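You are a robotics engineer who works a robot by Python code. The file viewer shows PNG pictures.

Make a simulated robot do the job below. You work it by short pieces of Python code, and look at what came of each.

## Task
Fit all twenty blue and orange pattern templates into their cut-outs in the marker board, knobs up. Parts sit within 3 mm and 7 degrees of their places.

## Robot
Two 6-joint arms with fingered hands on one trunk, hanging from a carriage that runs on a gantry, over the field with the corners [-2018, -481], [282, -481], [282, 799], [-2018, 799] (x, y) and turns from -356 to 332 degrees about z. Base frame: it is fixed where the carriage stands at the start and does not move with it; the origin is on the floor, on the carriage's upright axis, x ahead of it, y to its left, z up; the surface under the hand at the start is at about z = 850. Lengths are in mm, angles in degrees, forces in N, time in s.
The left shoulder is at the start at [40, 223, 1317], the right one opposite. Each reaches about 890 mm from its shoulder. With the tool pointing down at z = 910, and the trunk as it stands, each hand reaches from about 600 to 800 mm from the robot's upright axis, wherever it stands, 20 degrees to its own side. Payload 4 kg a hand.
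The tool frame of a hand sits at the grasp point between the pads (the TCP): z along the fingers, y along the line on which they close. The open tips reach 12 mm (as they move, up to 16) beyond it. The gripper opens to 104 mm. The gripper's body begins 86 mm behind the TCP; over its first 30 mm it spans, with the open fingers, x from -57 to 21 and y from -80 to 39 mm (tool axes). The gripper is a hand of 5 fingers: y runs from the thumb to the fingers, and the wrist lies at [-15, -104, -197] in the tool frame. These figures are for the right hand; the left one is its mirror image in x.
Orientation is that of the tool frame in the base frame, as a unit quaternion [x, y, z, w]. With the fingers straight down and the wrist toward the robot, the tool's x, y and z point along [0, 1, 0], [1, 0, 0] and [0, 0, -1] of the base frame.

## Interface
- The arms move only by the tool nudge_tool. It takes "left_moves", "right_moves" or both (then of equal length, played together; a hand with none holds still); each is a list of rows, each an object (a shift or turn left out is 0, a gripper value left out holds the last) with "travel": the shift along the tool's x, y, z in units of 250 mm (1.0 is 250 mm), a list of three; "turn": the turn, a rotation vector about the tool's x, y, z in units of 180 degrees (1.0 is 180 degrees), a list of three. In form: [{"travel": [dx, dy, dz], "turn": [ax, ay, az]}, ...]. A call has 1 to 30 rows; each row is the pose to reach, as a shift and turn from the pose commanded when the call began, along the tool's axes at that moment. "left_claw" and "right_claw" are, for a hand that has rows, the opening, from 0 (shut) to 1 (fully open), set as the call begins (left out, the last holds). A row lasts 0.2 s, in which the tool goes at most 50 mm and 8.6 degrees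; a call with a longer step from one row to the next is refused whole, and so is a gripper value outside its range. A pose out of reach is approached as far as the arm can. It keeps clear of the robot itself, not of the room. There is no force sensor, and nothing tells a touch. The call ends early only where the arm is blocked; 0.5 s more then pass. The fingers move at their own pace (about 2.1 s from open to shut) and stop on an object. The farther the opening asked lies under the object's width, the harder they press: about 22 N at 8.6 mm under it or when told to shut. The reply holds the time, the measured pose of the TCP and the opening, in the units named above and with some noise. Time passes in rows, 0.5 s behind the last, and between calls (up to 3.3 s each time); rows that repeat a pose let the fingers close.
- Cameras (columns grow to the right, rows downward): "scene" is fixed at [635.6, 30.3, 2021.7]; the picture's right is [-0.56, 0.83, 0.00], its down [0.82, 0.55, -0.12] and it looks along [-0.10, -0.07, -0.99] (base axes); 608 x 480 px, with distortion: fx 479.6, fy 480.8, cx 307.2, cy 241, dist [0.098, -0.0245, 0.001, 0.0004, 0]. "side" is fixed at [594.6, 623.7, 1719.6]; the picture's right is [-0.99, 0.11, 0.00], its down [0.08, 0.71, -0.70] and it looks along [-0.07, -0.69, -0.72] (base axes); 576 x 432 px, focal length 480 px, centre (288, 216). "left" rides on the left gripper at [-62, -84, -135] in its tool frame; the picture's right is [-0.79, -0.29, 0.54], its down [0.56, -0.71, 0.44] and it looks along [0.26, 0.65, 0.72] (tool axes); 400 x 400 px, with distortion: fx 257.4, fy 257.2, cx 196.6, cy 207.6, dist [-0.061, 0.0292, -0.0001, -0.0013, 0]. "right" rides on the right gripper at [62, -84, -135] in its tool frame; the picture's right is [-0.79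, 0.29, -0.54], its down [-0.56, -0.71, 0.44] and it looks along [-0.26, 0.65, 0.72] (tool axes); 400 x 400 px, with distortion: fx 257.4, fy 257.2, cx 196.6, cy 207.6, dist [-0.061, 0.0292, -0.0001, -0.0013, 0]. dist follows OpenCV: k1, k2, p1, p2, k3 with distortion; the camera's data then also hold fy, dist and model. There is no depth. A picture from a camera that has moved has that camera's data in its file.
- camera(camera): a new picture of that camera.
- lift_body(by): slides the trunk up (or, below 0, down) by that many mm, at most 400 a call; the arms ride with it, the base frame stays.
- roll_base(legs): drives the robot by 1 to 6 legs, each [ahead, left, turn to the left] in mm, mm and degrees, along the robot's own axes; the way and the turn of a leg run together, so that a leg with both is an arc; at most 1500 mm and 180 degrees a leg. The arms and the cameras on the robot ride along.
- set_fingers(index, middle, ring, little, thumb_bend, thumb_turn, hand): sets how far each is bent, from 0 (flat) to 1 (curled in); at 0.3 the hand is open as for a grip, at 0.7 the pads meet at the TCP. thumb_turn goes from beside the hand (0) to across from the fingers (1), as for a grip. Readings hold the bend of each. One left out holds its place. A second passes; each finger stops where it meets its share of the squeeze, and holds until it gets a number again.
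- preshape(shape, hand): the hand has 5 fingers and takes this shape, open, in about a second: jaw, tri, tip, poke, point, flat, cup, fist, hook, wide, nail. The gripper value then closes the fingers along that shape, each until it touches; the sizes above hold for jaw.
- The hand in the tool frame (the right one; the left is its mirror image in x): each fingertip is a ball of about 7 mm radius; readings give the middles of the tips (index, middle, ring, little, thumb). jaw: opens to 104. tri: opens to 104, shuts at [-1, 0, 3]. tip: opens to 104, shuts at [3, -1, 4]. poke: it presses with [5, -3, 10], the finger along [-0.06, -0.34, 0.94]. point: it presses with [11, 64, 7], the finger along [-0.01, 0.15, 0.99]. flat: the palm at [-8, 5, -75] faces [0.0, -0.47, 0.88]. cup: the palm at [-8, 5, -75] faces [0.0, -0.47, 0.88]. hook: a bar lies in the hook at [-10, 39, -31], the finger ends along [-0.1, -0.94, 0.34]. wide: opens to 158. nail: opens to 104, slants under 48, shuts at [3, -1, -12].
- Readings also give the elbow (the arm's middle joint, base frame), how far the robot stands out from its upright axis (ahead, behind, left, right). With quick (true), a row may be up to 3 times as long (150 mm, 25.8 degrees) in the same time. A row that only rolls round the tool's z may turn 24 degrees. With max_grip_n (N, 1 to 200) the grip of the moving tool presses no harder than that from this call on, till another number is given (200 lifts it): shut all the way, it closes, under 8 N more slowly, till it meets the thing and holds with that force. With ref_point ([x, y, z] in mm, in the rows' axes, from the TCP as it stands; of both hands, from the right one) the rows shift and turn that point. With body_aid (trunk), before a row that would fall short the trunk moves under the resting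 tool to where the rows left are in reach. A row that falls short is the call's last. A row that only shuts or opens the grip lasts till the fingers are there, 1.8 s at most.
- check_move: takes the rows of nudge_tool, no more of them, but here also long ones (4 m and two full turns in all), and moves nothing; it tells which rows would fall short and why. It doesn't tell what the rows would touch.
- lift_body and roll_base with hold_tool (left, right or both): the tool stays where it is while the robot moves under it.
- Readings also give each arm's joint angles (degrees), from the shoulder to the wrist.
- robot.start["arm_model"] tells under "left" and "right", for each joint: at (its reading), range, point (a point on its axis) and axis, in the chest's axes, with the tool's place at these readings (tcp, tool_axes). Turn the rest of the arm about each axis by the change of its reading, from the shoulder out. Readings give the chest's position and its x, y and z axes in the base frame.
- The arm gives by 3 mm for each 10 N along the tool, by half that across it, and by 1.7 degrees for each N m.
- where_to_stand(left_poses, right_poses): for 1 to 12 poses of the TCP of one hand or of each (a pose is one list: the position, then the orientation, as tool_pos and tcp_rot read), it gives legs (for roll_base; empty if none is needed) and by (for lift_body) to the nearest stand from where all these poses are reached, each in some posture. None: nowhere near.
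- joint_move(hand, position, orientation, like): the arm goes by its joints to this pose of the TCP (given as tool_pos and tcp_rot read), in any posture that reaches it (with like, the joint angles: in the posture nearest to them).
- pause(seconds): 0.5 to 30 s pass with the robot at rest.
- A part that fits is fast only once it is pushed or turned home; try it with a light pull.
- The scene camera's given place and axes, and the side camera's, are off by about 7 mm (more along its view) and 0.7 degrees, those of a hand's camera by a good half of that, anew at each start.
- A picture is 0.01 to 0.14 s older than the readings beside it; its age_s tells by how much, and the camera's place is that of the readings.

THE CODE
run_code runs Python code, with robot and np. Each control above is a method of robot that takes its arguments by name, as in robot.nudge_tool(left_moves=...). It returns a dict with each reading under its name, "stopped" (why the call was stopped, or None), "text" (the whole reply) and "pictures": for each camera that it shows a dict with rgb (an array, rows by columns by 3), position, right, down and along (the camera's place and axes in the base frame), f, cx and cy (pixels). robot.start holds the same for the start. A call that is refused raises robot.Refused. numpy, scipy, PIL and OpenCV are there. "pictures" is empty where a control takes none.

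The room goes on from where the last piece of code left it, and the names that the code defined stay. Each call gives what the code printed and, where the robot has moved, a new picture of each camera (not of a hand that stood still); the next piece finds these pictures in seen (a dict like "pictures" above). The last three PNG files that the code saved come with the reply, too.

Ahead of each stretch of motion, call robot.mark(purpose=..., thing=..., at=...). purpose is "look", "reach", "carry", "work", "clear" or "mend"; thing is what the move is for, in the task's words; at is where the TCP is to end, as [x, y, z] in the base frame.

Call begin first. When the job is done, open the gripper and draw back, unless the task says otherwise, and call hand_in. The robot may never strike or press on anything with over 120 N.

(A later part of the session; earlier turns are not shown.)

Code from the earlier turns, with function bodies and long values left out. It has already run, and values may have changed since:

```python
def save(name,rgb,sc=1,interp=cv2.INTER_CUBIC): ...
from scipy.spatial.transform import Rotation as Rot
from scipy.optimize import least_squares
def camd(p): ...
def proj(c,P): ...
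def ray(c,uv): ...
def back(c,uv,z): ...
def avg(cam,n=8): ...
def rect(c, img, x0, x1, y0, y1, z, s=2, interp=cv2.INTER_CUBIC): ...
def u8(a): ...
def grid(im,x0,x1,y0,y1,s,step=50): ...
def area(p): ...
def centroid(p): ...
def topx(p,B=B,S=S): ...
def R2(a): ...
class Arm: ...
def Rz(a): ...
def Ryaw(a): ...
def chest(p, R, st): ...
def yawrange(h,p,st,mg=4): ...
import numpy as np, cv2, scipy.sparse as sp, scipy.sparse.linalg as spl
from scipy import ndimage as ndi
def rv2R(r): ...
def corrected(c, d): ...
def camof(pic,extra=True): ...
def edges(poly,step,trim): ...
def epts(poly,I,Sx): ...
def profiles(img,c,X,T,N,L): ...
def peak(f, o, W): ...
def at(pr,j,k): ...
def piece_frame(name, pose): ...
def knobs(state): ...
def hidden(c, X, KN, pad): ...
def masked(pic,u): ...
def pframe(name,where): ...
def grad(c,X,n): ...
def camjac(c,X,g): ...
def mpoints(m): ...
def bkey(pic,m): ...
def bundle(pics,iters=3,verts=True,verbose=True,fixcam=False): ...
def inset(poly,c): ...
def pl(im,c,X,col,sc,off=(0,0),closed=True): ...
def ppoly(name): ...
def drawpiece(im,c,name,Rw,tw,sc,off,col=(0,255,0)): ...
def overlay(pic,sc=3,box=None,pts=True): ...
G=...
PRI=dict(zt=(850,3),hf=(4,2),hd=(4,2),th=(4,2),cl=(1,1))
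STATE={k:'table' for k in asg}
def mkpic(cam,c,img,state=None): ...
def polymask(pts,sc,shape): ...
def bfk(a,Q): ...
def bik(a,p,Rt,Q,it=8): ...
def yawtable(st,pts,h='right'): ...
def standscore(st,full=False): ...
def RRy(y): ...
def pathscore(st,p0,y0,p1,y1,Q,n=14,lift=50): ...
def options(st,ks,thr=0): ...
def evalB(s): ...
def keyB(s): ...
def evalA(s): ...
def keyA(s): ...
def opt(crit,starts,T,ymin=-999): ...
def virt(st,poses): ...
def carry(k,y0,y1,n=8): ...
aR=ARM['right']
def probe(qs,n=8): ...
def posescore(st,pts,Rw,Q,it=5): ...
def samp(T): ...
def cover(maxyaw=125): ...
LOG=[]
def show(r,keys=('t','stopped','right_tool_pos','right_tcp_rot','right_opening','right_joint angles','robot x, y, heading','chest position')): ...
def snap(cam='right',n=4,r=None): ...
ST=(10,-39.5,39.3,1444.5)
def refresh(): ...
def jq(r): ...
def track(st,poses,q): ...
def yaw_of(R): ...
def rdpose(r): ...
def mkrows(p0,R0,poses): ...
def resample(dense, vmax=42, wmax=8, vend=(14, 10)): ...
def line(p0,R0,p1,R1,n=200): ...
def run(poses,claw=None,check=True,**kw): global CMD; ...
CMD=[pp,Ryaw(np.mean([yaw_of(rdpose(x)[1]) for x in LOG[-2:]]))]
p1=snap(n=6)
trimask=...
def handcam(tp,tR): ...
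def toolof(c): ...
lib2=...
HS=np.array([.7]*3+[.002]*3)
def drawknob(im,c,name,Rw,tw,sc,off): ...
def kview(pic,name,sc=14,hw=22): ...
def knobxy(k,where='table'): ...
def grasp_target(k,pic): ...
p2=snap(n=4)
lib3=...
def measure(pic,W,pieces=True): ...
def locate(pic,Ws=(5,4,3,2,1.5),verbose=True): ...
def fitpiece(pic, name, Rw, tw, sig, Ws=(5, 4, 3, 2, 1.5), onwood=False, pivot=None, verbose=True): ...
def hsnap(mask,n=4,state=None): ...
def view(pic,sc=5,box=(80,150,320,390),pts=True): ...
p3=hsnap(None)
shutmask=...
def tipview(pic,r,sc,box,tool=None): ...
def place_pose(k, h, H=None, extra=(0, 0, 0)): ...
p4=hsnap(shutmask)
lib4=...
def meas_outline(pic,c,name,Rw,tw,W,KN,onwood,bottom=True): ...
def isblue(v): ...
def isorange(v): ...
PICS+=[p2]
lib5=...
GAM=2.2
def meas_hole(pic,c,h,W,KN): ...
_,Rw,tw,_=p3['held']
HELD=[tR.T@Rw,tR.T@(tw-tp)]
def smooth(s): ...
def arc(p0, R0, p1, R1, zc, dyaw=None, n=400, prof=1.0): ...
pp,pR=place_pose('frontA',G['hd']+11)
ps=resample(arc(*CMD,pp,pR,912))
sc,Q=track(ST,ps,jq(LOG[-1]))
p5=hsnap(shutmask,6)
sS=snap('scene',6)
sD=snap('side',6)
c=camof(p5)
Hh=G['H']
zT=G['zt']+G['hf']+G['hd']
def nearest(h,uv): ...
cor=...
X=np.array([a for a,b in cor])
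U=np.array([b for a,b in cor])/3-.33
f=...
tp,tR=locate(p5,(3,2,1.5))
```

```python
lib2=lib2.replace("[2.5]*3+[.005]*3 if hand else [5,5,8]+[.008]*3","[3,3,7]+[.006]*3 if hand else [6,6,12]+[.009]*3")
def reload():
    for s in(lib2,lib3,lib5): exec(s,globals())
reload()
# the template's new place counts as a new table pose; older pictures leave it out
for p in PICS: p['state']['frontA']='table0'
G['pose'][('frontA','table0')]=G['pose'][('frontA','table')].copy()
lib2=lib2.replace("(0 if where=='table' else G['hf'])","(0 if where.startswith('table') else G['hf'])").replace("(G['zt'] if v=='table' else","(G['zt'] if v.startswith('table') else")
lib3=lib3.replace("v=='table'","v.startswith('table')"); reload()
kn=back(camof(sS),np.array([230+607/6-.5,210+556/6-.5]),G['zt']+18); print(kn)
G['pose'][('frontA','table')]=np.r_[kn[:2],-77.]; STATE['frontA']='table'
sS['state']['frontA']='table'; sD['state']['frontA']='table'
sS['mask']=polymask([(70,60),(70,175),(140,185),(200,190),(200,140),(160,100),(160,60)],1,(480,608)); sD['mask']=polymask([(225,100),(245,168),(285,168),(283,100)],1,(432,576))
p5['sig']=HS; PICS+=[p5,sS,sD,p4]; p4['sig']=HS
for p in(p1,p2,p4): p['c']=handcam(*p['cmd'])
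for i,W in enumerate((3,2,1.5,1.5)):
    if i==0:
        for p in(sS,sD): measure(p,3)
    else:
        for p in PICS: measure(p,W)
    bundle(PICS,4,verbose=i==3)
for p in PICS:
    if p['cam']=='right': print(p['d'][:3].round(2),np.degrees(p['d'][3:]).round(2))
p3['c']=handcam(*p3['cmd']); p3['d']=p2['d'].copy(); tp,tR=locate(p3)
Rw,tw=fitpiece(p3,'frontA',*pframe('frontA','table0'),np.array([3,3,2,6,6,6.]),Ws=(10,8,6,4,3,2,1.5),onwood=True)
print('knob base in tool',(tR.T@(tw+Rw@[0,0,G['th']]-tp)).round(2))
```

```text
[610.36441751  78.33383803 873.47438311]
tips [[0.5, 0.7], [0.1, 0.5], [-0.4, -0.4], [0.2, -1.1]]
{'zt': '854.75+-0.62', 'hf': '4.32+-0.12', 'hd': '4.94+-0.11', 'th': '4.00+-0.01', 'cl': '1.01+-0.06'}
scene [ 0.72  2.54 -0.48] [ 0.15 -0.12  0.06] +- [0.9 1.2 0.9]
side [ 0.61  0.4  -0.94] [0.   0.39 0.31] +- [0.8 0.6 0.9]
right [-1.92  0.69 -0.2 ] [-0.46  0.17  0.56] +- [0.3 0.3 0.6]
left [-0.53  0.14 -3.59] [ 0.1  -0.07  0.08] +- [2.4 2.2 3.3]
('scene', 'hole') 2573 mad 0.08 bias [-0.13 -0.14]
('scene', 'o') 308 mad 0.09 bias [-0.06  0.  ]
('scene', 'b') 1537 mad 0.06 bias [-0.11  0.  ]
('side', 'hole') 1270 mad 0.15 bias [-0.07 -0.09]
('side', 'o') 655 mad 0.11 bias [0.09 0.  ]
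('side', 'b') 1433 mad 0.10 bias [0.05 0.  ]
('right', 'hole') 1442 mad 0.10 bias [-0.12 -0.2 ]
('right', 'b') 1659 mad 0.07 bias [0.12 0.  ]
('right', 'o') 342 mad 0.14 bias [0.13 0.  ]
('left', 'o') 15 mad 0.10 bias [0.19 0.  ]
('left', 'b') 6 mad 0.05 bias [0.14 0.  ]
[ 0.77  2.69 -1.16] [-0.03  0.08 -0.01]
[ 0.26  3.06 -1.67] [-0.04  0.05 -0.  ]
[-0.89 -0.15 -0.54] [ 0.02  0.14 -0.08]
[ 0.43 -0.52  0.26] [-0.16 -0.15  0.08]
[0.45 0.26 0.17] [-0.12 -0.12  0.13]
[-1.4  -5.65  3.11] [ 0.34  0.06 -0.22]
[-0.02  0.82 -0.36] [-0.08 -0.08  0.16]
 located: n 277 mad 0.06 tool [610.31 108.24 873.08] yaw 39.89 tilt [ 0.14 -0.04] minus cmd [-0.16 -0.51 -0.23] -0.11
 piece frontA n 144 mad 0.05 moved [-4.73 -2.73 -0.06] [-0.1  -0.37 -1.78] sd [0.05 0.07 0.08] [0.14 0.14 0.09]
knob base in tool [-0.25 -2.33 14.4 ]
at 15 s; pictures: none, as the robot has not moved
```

```python
lib2=lib2.replace("prior(('H',h),G['H'][h]-G['Hp'][h] if verts else G['H'][h]*0,1.2 if verts else 1e-3)","prior(('H',h),G['H'][h]*0,15. if verts else 1e-3)").replace("prior(('pose',k),np.zeros(3),5)","prior(('pose',k),np.zeros(3),30)")
lib2=lib2.replace("        for k in G['bias']: G['bias'][k]=G['bias'][k]+","""        for h in G['H']:
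            cn=centroid(G['H'][h]); sh=cn-G['cen'][h]; G['cen'][h]=cn
            for k in G['pose']:
                if G['hole'][k[0]]==h: G['pose'][k][:2]+=R2(G['pose'][k][2])@sh
        for k in G['bias']: G['bias'][k]=G['bias'][k]+""")
# keep nearly straight corners from sliding along their edges
lib2=lib2.replace("        Hs[np.diag_indices(n)]+=pw;","""        for h in G['H']:
            v=G['H'][h]; v0=G['Hp'][h]; m=len(v); a=idx[('H',h)]
            for i in range(m):
                j=(i+1)%m; t=v[j]-v[i]; L=np.linalg.norm(t); t=t/L; ii=[a+2*i,a+2*i+1,a+2*j,a+2*j+1]; gv=np.r_[-t,t]/2.5
                Hs[np.ix_(ii,ii)]+=np.outer(gv,gv); b[ii]+=gv*(L-np.linalg.norm(v0[j]-v0[i]))/2.5
        Hs[np.diag_indices(n)]+=pw;""")
reload(); PRI['zt']=(850,6)
for i in range(4):
    for p in PICS: measure(p,1.5)
    bundle(PICS,4,verbose=i==3)
for p in PICS:
    if p['cam']=='right': print(p['d'][:3].round(2),np.degrees(p['d'][3:]).round(2))
p3['d']=p2['d'].copy(); tp,tR=locate(p3)
Rw,tw=fitpiece(p3,'frontA',*pframe('frontA','table0'),np.array([3,3,2,6,6,6.]),Ws=(10,8,6,4,3,2,1.5),onwood=True)
print('knob base in tool',(tR.T@(tw+Rw@[0,0,G['th']]-tp)).round(2))
for r in LOG:
    x,R,_,_=aR.fk(jq(r)); M=np.array(r['chest axes']).T; print((M@x+r['chest position']-np.array(r['right_tool_pos'])).round(1),end=' ')
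```

```text
tips [[0.5, 0.2], [0.5, 0.4], [-1.0, -0.0], [0.1, -0.4]]
{'zt': '851.28+-0.72', 'hf': '4.44+-0.12', 'hd': '4.84+-0.11', 'th': '4.00+-0.01', 'cl': '1.03+-0.07'}
scene [-1.28  5.67  1.47] [ 0.09 -0.13 -0.28] +- [1.  1.3 1.2]
side [ 0.17  2.96 -0.16] [-0.02  0.16  0.07] +- [1.  0.7 1.2]
right [-1.2   1.34  4.76] [-0.3   0.04  0.32] +- [0.3 0.3 0.7]
left [-1.23  0.25 -0.26] [-0.06 -0.14 -0.04] +- [2.5 2.3 3.8]
('scene', 'hole') 2575 mad 0.07 bias [-0.15 -0.17]
('scene', 'o') 310 mad 0.08 bias [-0.05  0.  ]
('scene', 'b') 1551 mad 0.05 bias [-0.11  0.  ]
('side', 'hole') 1271 mad 0.15 bias [-0.09 -0.11]
('side', 'o') 655 mad 0.12 bias [0.09 0.  ]
('side', 'b') 1427 mad 0.10 bias [0.05 0.  ]
('right', 'hole') 1428 mad 0.09 bias [-0.14 -0.23]
('right', 'b') 1659 mad 0.07 bias [0.12 0.  ]
('right', 'o') 342 mad 0.13 bias [0.14 0.  ]
('left', 'o') 15 mad 0.12 bias [0.2 0. ]
('left', 'b') 6 mad 0.05 bias [0.13 0.  ]
[0.21 0.   0.54] [0.06 0.11 0.  ]
[-0.28  0.38  0.02] [0.05 0.08 0.01]
[-0.31 -0.55 -0.19] [ 0.06  0.16 -0.09]
[ 0.32 -0.75  0.11] [-0.13 -0.16  0.08]
[0.35 0.05 0.05] [-0.09 -0.13  0.13]
[-0.25  0.05  0.06] [ 0.08  0.03 -0.26]
[-0.11  0.62 -0.52] [-0.04 -0.09  0.16]
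 located: n 277 mad 0.06 tool [610.2  108.54 873.22] yaw 39.92 tilt [ 0.13 -0.07] minus cmd [-0.27 -0.22 -0.09] -0.08
 piece frontA n 144 mad 0.06 moved [-4.76 -2.79 -0.05] [-0.07 -0.34 -1.76] sd [0.05 0.07 0.08] [0.14 0.14 0.09]
knob base in tool [-2.97  0.66 17.98]
[-0.9 -1.2  0.4] [-0.8  0.9  0.4] [-1.4  0.7 -0.4] [-1.9 -0.  -0.5] [-0.6  1.   1.1] [-1.   0.6  0.8] [ 0.2  0.5 -0.8] [-1.   1.4 -1. ]
at 15 s; pictures: none, as the robot has not moved
```

```python
KT=np.array([-2.2,.9]); GH=12.5; OPEN=.27
def hover_pose(k,yaw,dz=24):
    R=Ryaw(yaw); return np.r_[knobxy(k),G['zt']+G['th']+GH+dz]-R@np.r_[KT,0],R
def hsnap(mask,n=4,state=None):
    pic=snap('right',n)
    if state is not None: pic['state']=dict(state)
    pic['cmd']=[CMD[0].copy(),CMD[1].copy()]; pic['c']=handcam(*CMD); pic['sig']=np.array([1.2]*3+[.004]*3); pic['mask']=mask
    return pic
refresh()
hp,hR=hover_pose('frontA',44)
robot.mark(purpose='mend',thing='blue FRONT template',at=[float(a) for a in hp-[0,0,24]])
ps=resample(arc(*CMD,hp,hR,905)); sc,Q=track(ST,ps,jq(LOG[-1])); print(len(ps),sc.min())
r=run(ps,claw=OPEN)
p6=hsnap(trimask); tp,tR=locate(p6)
p6['sig']=HS; PICS.append(p6)
for i in range(2):
    measure(p6,1.5); bundle(PICS,3,verbose=i==1)
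print(r['right_fingertips'])
save('a.png',overlay(p6,4,(0,120,330,400)))
```

```text
14 23.296124683025056
t 18.5 rows 14 tcp [613.3  80.3 891.4] yaw 44.1 err [ 0.4 -0.8 -0.4] [0.04 0.11 0.1 ] open 26.9 stopped None
 located: n 443 mad 0.16 tool [613.25  80.75 891.03] yaw 44.07 tilt [-0.11 -0.15] minus cmd [ 0.39 -0.35 -0.75] 0.07
tips [[0.5, 0.2], [0.5, 0.5], [-1.0, -0.0], [0.1, -0.4]]
{'zt': '851.38+-0.71', 'hf': '4.43+-0.12', 'hd': '4.84+-0.11', 'th': '4.00+-0.01', 'cl': '1.05+-0.07'}
scene [-1.34  5.48  1.32] [ 0.08 -0.13 -0.28] +- [1.  1.3 1.1]
side [ 0.29  2.84 -0.34] [-0.02  0.15  0.07] +- [1.  0.7 1.1]
right [-1.24  1.45  4.75] [-0.27  0.05  0.32] +- [0.3 0.3 0.7]
left [-1.28  0.27 -0.38] [-0.07 -0.14 -0.04] +- [2.5 2.3 3.8]
('scene', 'hole') 2575 mad 0.07 bias [-0.15 -0.17]
('scene', 'o') 310 mad 0.08 bias [-0.05  0.  ]
('scene', 'b') 1551 mad 0.06 bias [-0.11  0.  ]
('side', 'hole') 1271 mad 0.15 bias [-0.1  -0.11]
('side', 'o') 655 mad 0.12 bias [0.09 0.  ]
('side', 'b') 1427 mad 0.10 bias [0.05 0.  ]
('right', 'hole') 1428 mad 0.09 bias [-0.14 -0.24]
('right', 'b') 2076 mad 0.07 bias [0.13 0.  ]
('right', 'o') 369 mad 0.13 bias [0.15 0.  ]
('left', 'o') 15 mad 0.12 bias [0.2 0. ]
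('left', 'b') 6 mad 0.05 bias [0.14 0.  ]
[[7.3, 20.7, 4.0], [-10.3, 20.6, 4.4], [-25.9, -7.8, -54.5], [-42.0, -10.4, -62.2], [0.0, -22.6, 2.8]]
at 19 s; pictures: scene, right, side, a.png
```

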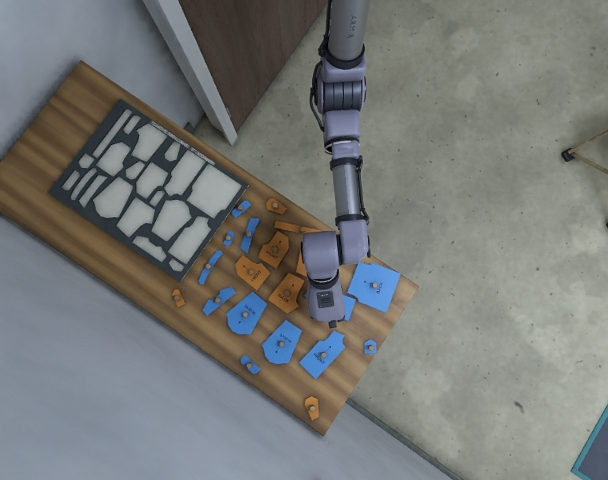

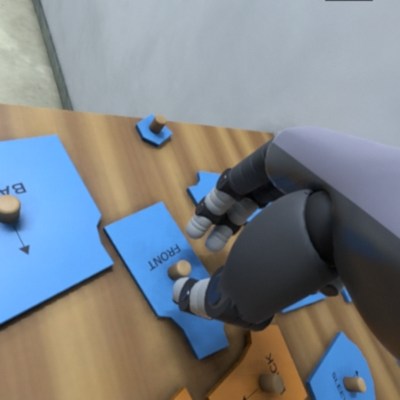

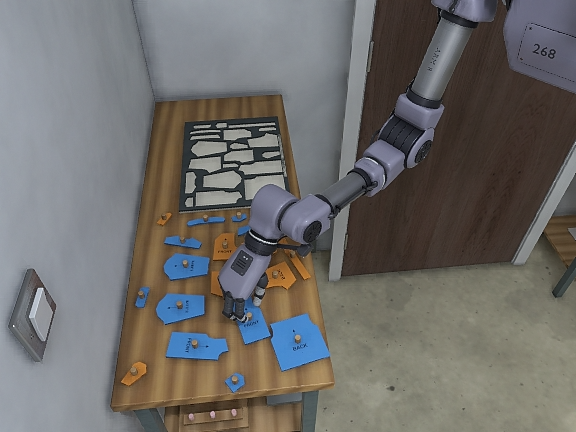

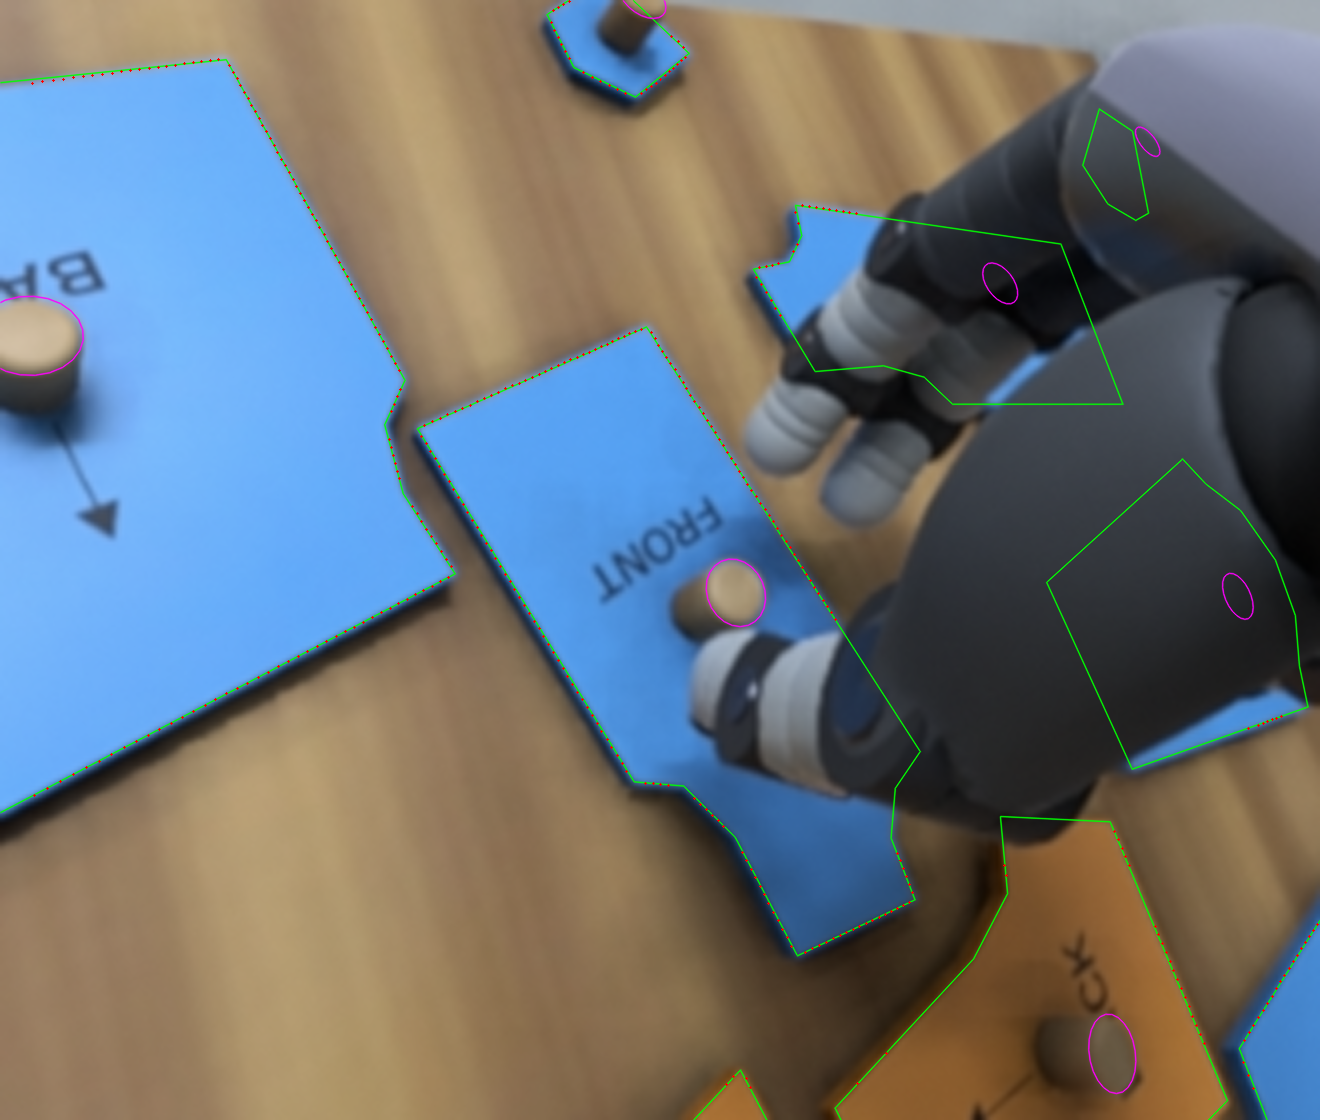

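```python
def descend_and_grip(k,pic,force=12):
    tg=grasp_target(k,pic); print('correction',(tg-CMD[0]).round(2)); R=CMD[1]
    run([(tg+[0,0,11],R),(tg+[0,0,3],R),(tg,R)],check=False)
    r=run([tuple(CMD)],claw=0,check=False,max_grip_n=force); print(np.array(r['right_fingertips'])[[0,1,4]].tolist())
    STATE[k]=None; return r
def in_hand(k,pic,Rw,tw):
    tp,tR=toolof(camof(pic)); H=[tR.T@Rw,tR.T@(tw-tp)]
    print(' knob base in tool',(H[1]+H[0]@np.r_[G['knob'][k],G['th']]).round(2),'tilt in tool',np.degrees(H[0][:2,2]).round(2),'turn in tool %.2f'%np.degrees(np.arctan2(H[0][0,0],H[0][1,0])))
    return H
r=descend_and_grip('frontA',p6)
p7=hsnap(shutmask); locate(p7)
Rw,tw=fitpiece(p7,'frontA',*pframe('frontA','table'),np.array([3,3,2,6,6,6.]),Ws=(8,6,4,3,2,1.5),onwood=True)
HELD=in_hand('frontA',p7,Rw,tw)
save('a.png',view(p7,6,(90,170,290,380)))
```

```text
correction [ -0.32   0.24 -23.33]
t 19.3 rows 3 tcp [612.2  80.8 869.2] yaw 44.2 err [-0.3 -0.5  0.8] [0.04 0.11 0.2 ] open 26.9 stopped None
t 21.0 rows 1 tcp [611.1  81.6 868.6] yaw 44.2 err [-1.4  0.3  0.2] [0.04 0.11 0.2 ] open 3.3 stopped None
[[6.4, 4.7, 4.1], [-10.4, 7.5, 4.2], [0.1, -9.7, 2.0]]
 located: n 305 mad 0.09 tool [612.48  81.98 867.7 ] yaw 44.13 tilt [-0.13 -0.19] minus cmd [-0.05  0.64 -0.75] 0.13
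 piece frontA n 145 mad 0.07 moved [-0.04 -0.77  0.19] [-0.16  0.21 -1.08] sd [0.05 0.07 0.08] [0.12 0.14 0.09]
 knob base in tool [-3.71 -0.12 12.13] tilt in tool [0.01 0.48] turn in tool -120.94
at 21 s; pictures: scene, right, side, a.png
```

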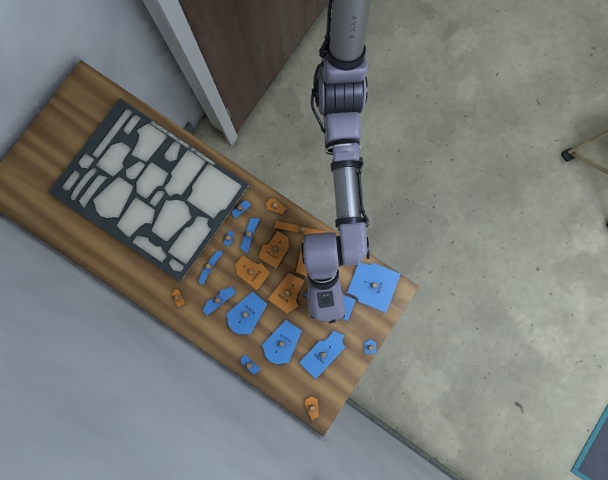

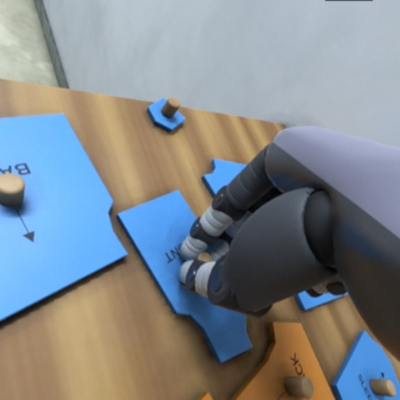

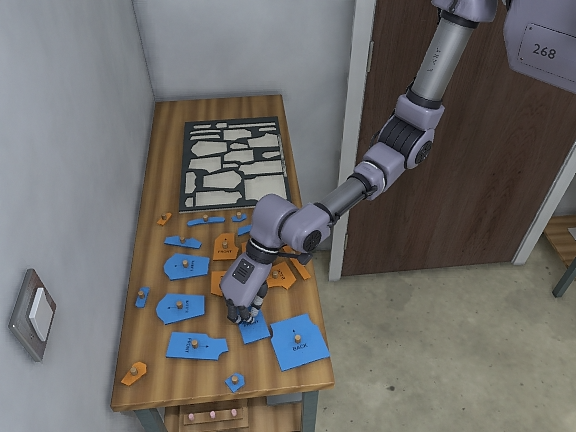

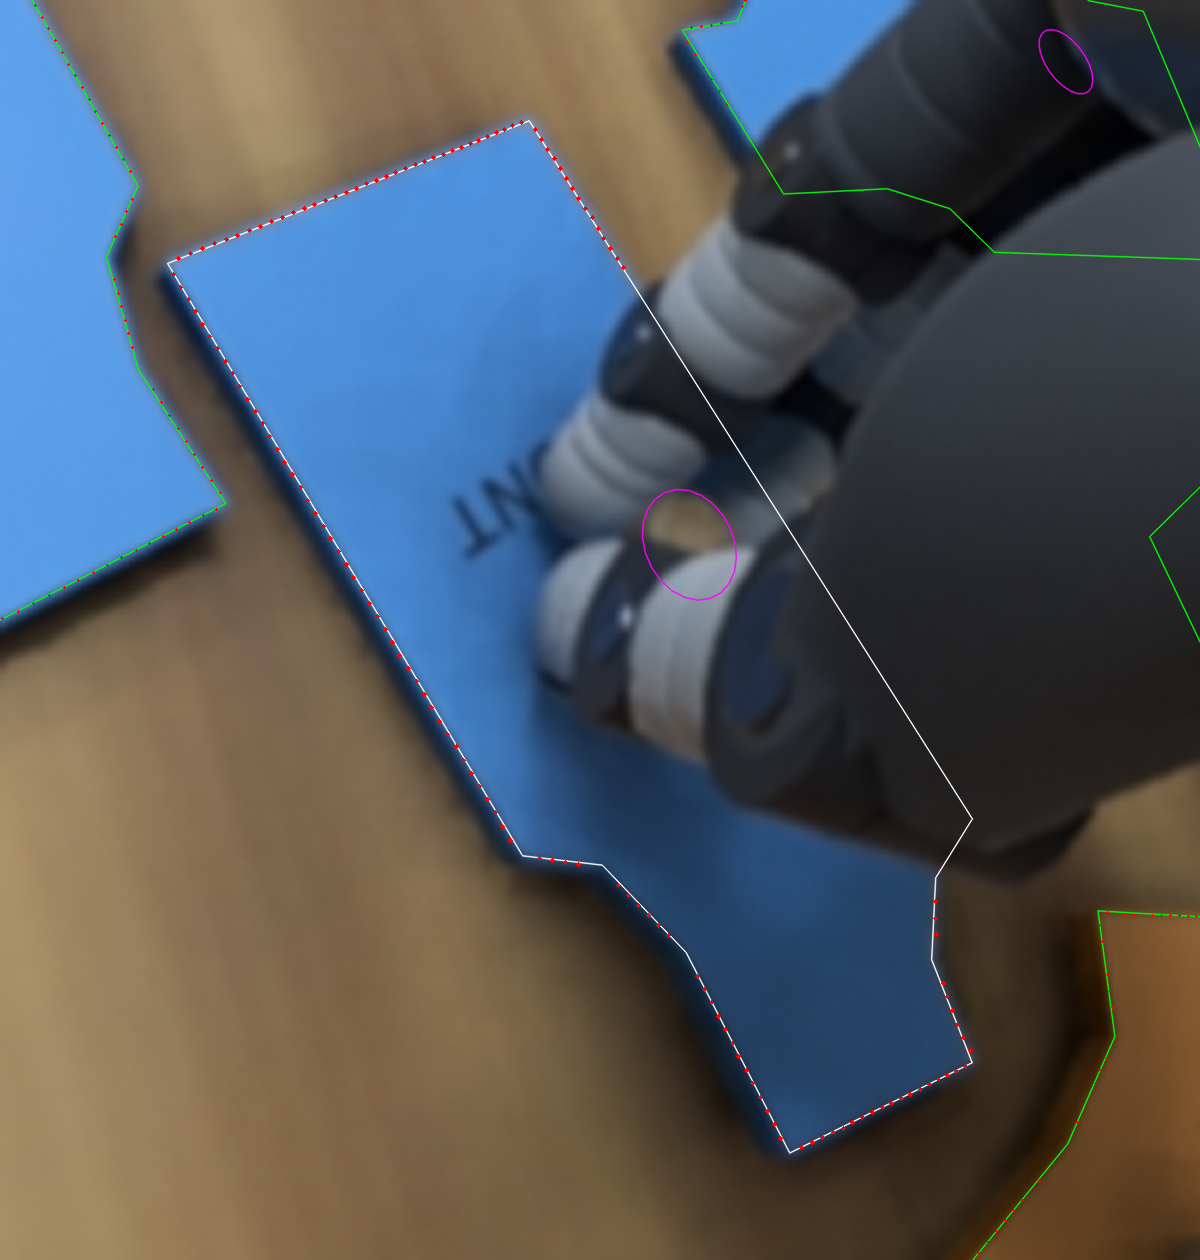

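```python
pp,pR=place_pose('frontA',0)
robot.mark(purpose='carry',thing='blue FRONT template',at=[float(a) for a in pp])
r=run([(CMD[0]+[0,0,z],CMD[1]) for z in(5,16,28,34)],check=False); print(np.array(r['right_fingertips'])[[0,1,4]].tolist())
p8=hsnap(shutmask); p8['skip']={'frontB'}; tp,tR=locate(p8)
Rw,tw=fitpiece(p8,'frontA',tR@HELD[0],tp+tR@HELD[1],np.array([1,1,1,5,5,5.]),Ws=(6,4,3,2,1.5),onwood=True)
H2=in_hand('frontA',p8,Rw,tw)
a=p7['img'][190:370,100:270]; b=p8['img'][190:370,100:270]
save('a.png',u8(np.hstack([a,b,128+2*(a-b)])),3)
```

```text
t 22.2 rows 4 tcp [612.3  82.5 902.6] yaw 44.2 err [-0.2  1.2  0.2] [0.  0.  0.2] open 2.4 stopped None
[[7.2, 4.1, 4.6], [-10.4, 7.5, 4.2], [0.1, -9.7, 2.0]]
 located: n 283 mad 0.08 tool [613.3   81.64 901.58] yaw 44.13 tilt [-0.19 -0.18] minus cmd [ 0.77  0.31 -0.87] 0.13
 piece frontA n 124 mad 0.09 moved [-0.06 -0.23 -0.14] [-1.24  1.03  0.59] sd [0.05 0.07 0.08] [0.13 0.15 0.09]
 knob base in tool [-3.86 -0.59 12.26] tilt in tool [0.19 2.08] turn in tool -120.34
at 22 s; pictures: scene, right, side, a.png
```

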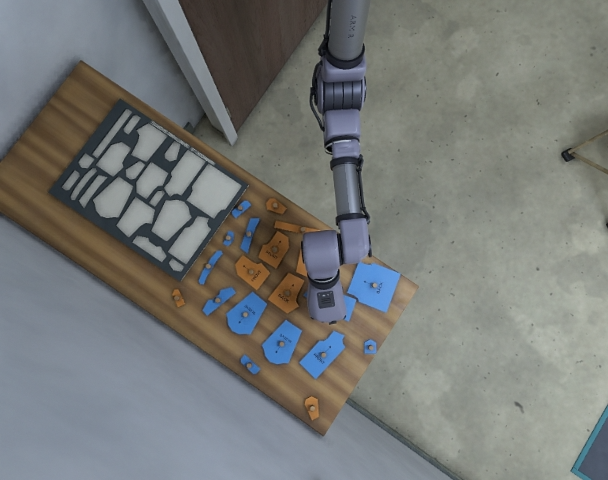

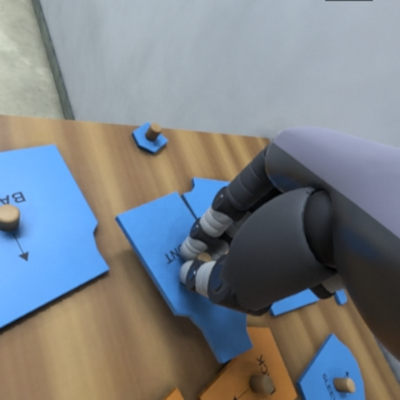

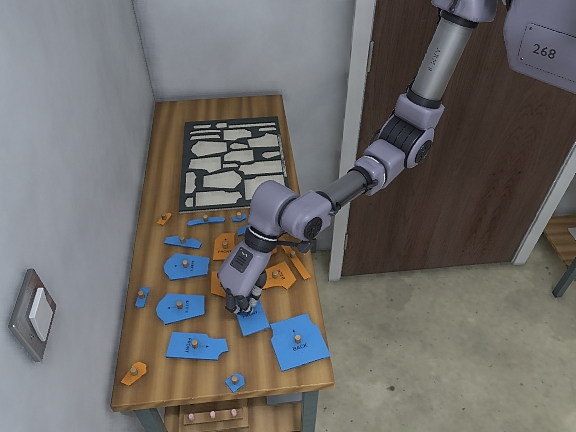

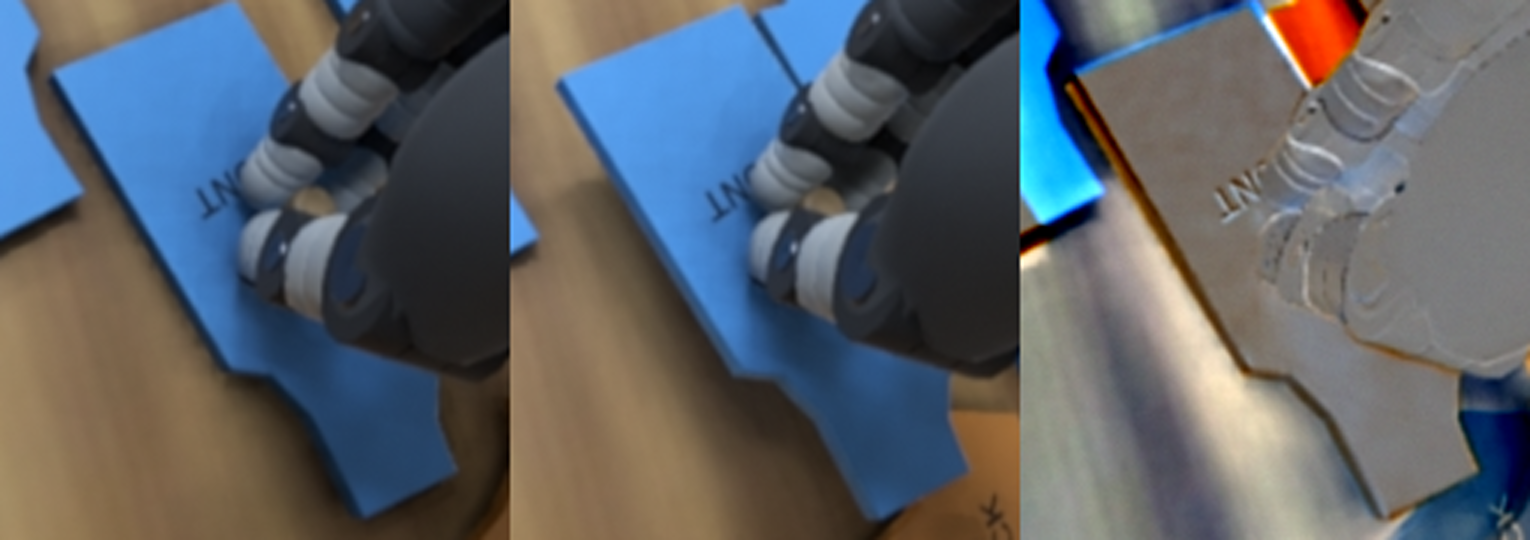

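```python
r=robot.pause(seconds=1.0); show(r,('t','right_opening','right_fingertips','right_bend'))
p9=hsnap(shutmask); p9['skip']={'frontB'}; p9['d']=p8['d'].copy(); tp,tR=locate(p9,(1.5,))
Rw,tw=fitpiece(p9,'frontA',tR@H2[0],tp+tR@H2[1],np.array([1,1,1,5,5,5.]),Ws=(4,3,2,1.5),onwood=True)
H3=in_hand('frontA',p9,Rw,tw)
a=p8['img'][190:370,100:270]; b=p9['img'][190:370,100:270]
save('a.png',u8(np.hstack([a,b,128+2*(a-b)])),3)
```

```text
{'t': 23.2, 'right_opening': 2.4, 'right_fingertips': [[7.2, 4.1, 4.6], [-10.4, 7.5, 4.2], [-26.6, -3.8, -67.0], [-43.5, -7.8, -71.0], [0.1, -9.7, 2.0]], 'right_bend': [0.7, 0.69, 1.0, 1.0, 0.67, 1.0]}
 located: n 288 mad 0.08 tool [613.22  81.64 901.38] yaw 44.13 tilt [-0.12 -0.19] minus cmd [ 0.69  0.31 -1.07] 0.13
 piece frontA n 128 mad 0.09 moved [-0.   -0.01  0.  ] [ 0.01 -0.03 -0.01] sd [0.05 0.07 0.08] [0.12 0.15 0.09]
 knob base in tool [-3.86 -0.59 12.26] tilt in tool [0.2  2.05] turn in tool -120.34
at 23 s; pictures: scene, side, a.png
```

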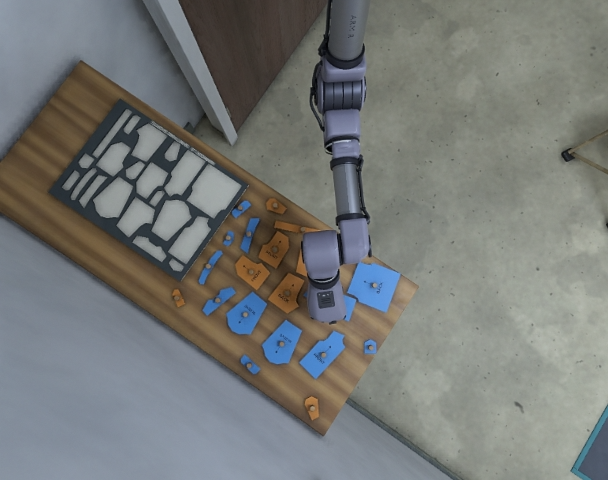

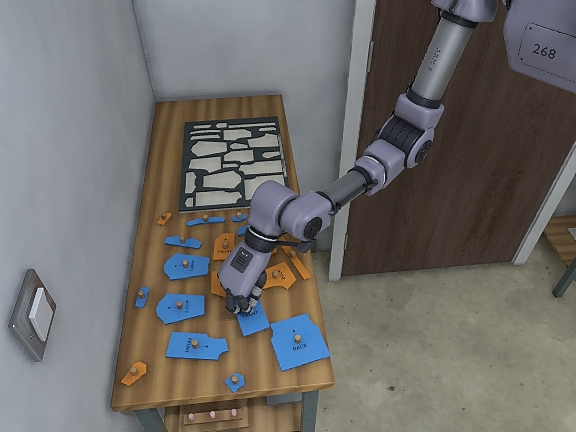

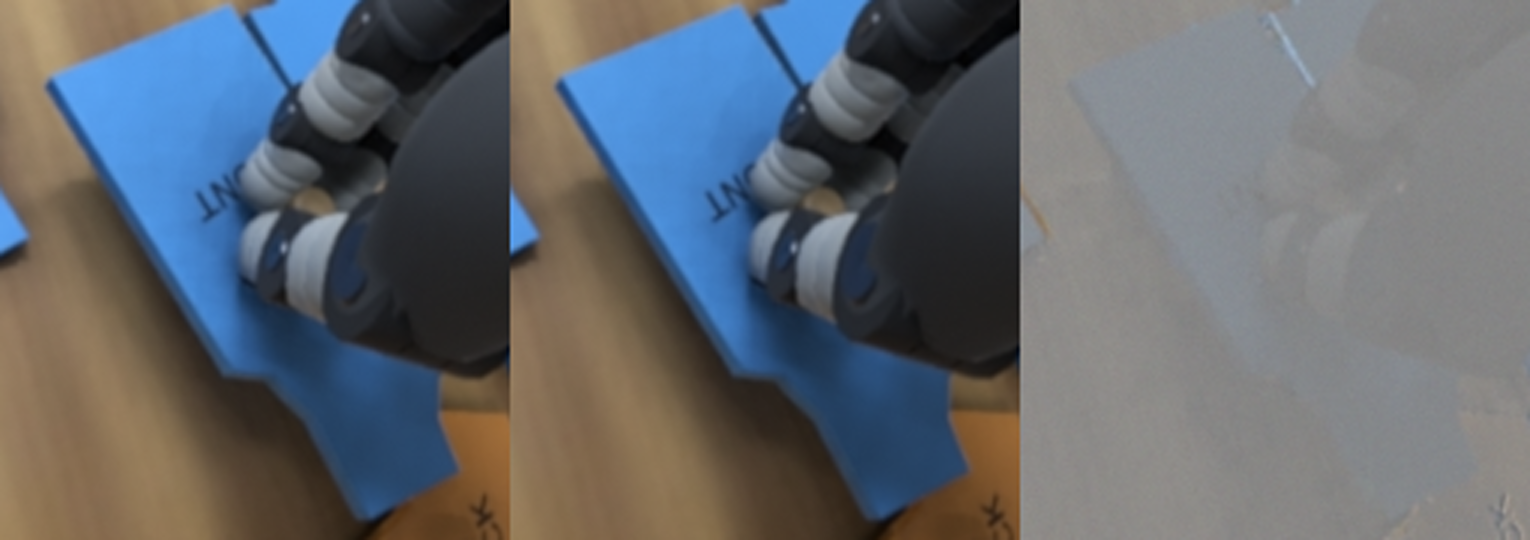

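```python
HELD=H3
pp,pR=place_pose('frontA',G['hd']+10)
ps=resample(arc(*CMD,pp,pR,905),vend=(8,8)); sc,Q=track(ST,ps,jq(LOG[-1])); print(len(ps),sc.min())
r=run(ps); print(np.array(r['right_fingertips'])[[0,1,4]].tolist())
def heldmask(pic,k,H,base,pad=5):
    c=camof(pic); tp,tR=toolof(c); p=ppoly(k); m=np.zeros((400,400),np.uint8)
    for z in(0,G['th']/2,G['th']):
        X=(np.c_[p,np.full(len(p),z)]@H[0].T+H[1])@tR.T+tp; cv2.fillPoly(m,[np.round(proj(c,X)).astype(np.int32)],1)
    return base|(ndi.distance_transform_edt(m==0)<pad)
def look_held(k,H,n=4,Ws=(5,4,3,2,1.5),sig=(.7,.7,.7,2,2,2),verbose=True):
    pic=hsnap(shutmask,n); pic['mask']=heldmask(pic,k,H,shutmask); tp,tR=locate(pic,Ws,verbose)
    m=pic['mask']; pic['mask']=shutmask
    Rw,tw=fitpiece(pic,k,tR@H[0],tp+tR@H[1],np.array(sig,float),Ws=(4,3,2,1.5),onwood=False,verbose=verbose); pic['mask']=m
    Hn=in_hand(k,pic,Rw,tw); report(k,Rw,tw)
    return pic,Hn
def report(k,Rw,tw):
    p=ppoly(k); X=np.c_[p,0*p[:,0]]@Rw.T+tw; d=X[:,:2]-p-G['cen'][G['hole'][k]]; hh=X[:,2]-G['zt']-G['hf']
    print(' off',(tw[:2]-G['cen'][G['hole'][k]]).round(2),'turn %.2f'%np.degrees(np.arctan2(Rw[1,0],Rw[0,0])),'worst corner %.2f'%np.linalg.norm(d,axis=1).max(),'underside over floor %.2f..%.2f'%(hh.min(),hh.max()))
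p10,H4=look_held('frontA',HELD,6)
save('a.png',view(p10,4,(0,150,330,400)))
```

```text
14 15.951391142052799
t 26.5 rows 14 tcp [ 551.4 -397.3  887.1] yaw 120.3 err [-0.2 -0.1  0.2] [-0.03  0.18 -0.09] open 3.5 stopped None
[[7.2, 4.1, 4.6], [-10.4, 7.5, 4.2], [0.1, -9.7, 2.0]]
 located: n 182 mad 0.49 tool [ 550.47 -395.78  886.24] yaw 119.53 tilt [ 1.31 -1.67] minus cmd [-1.13  1.46 -0.69] -0.83
 piece frontA n 113 mad 0.16 moved [ 0.33  0.57 -0.59] [-1.64  1.24 -0.83] sd [0.08 0.06 0.09] [0.13 0.16 0.11]
 knob base in tool [-4.12 -0.42 12.85] tilt in tool [-1.69  2.85] turn in tool -121.23
 off [-1.1   1.59] turn -1.68 worst corner 3.68 underside over floor 11.68..15.61
at 26 s; pictures: scene, right, side, a.png
```

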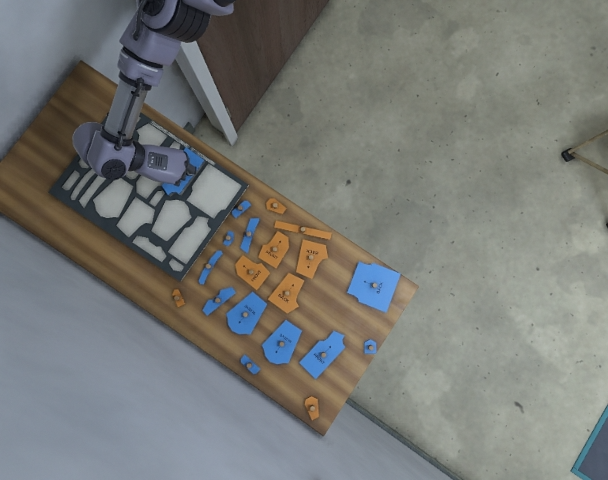

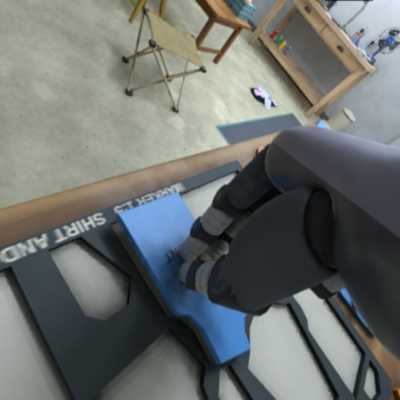

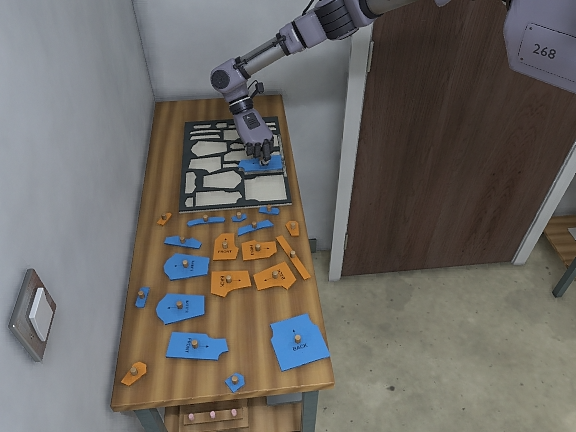

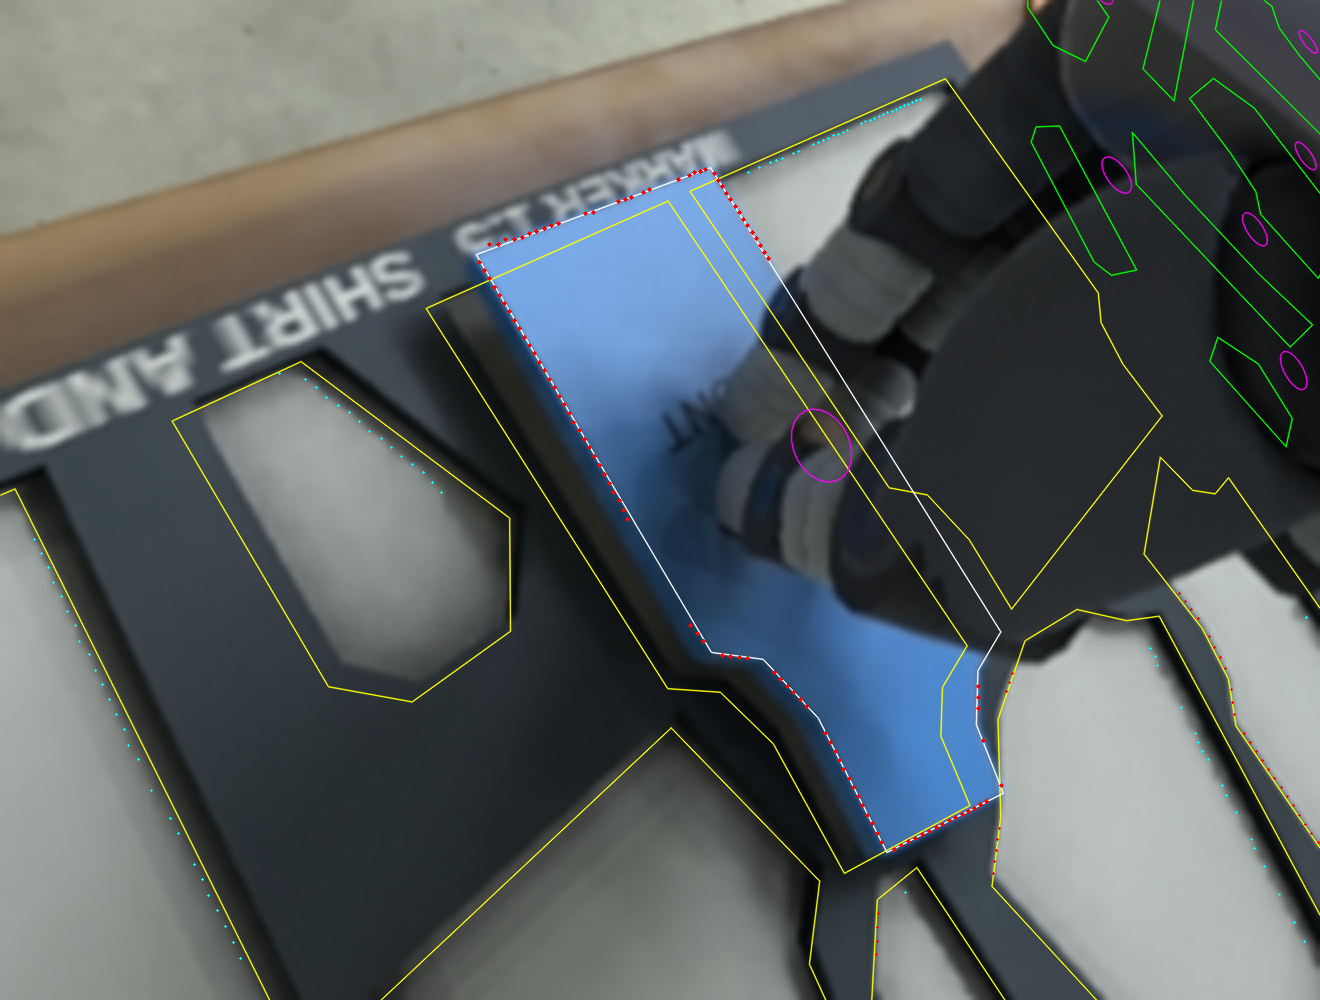

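```python
dbad=p10['d'].copy(); p10['d']=np.zeros(6); measure(p10,4)
q=dict(p10); q['img']=255*(np.clip(p10['img'],0,255)/255)**.6; q.pop('held')
save('a.png',view(q,4,(0,150,400,400)))
print(dbad[:3],np.degrees(dbad[3:]), p5['d'])
```

```text
[-0.64479886 -2.19588963  1.88162321] [-0.38908926  0.33619608  0.66006708] [-0.20255572 -0.03351879  0.05484325  0.00110677  0.00059127 -0.00461947]
at 26 s; pictures: a.png
```

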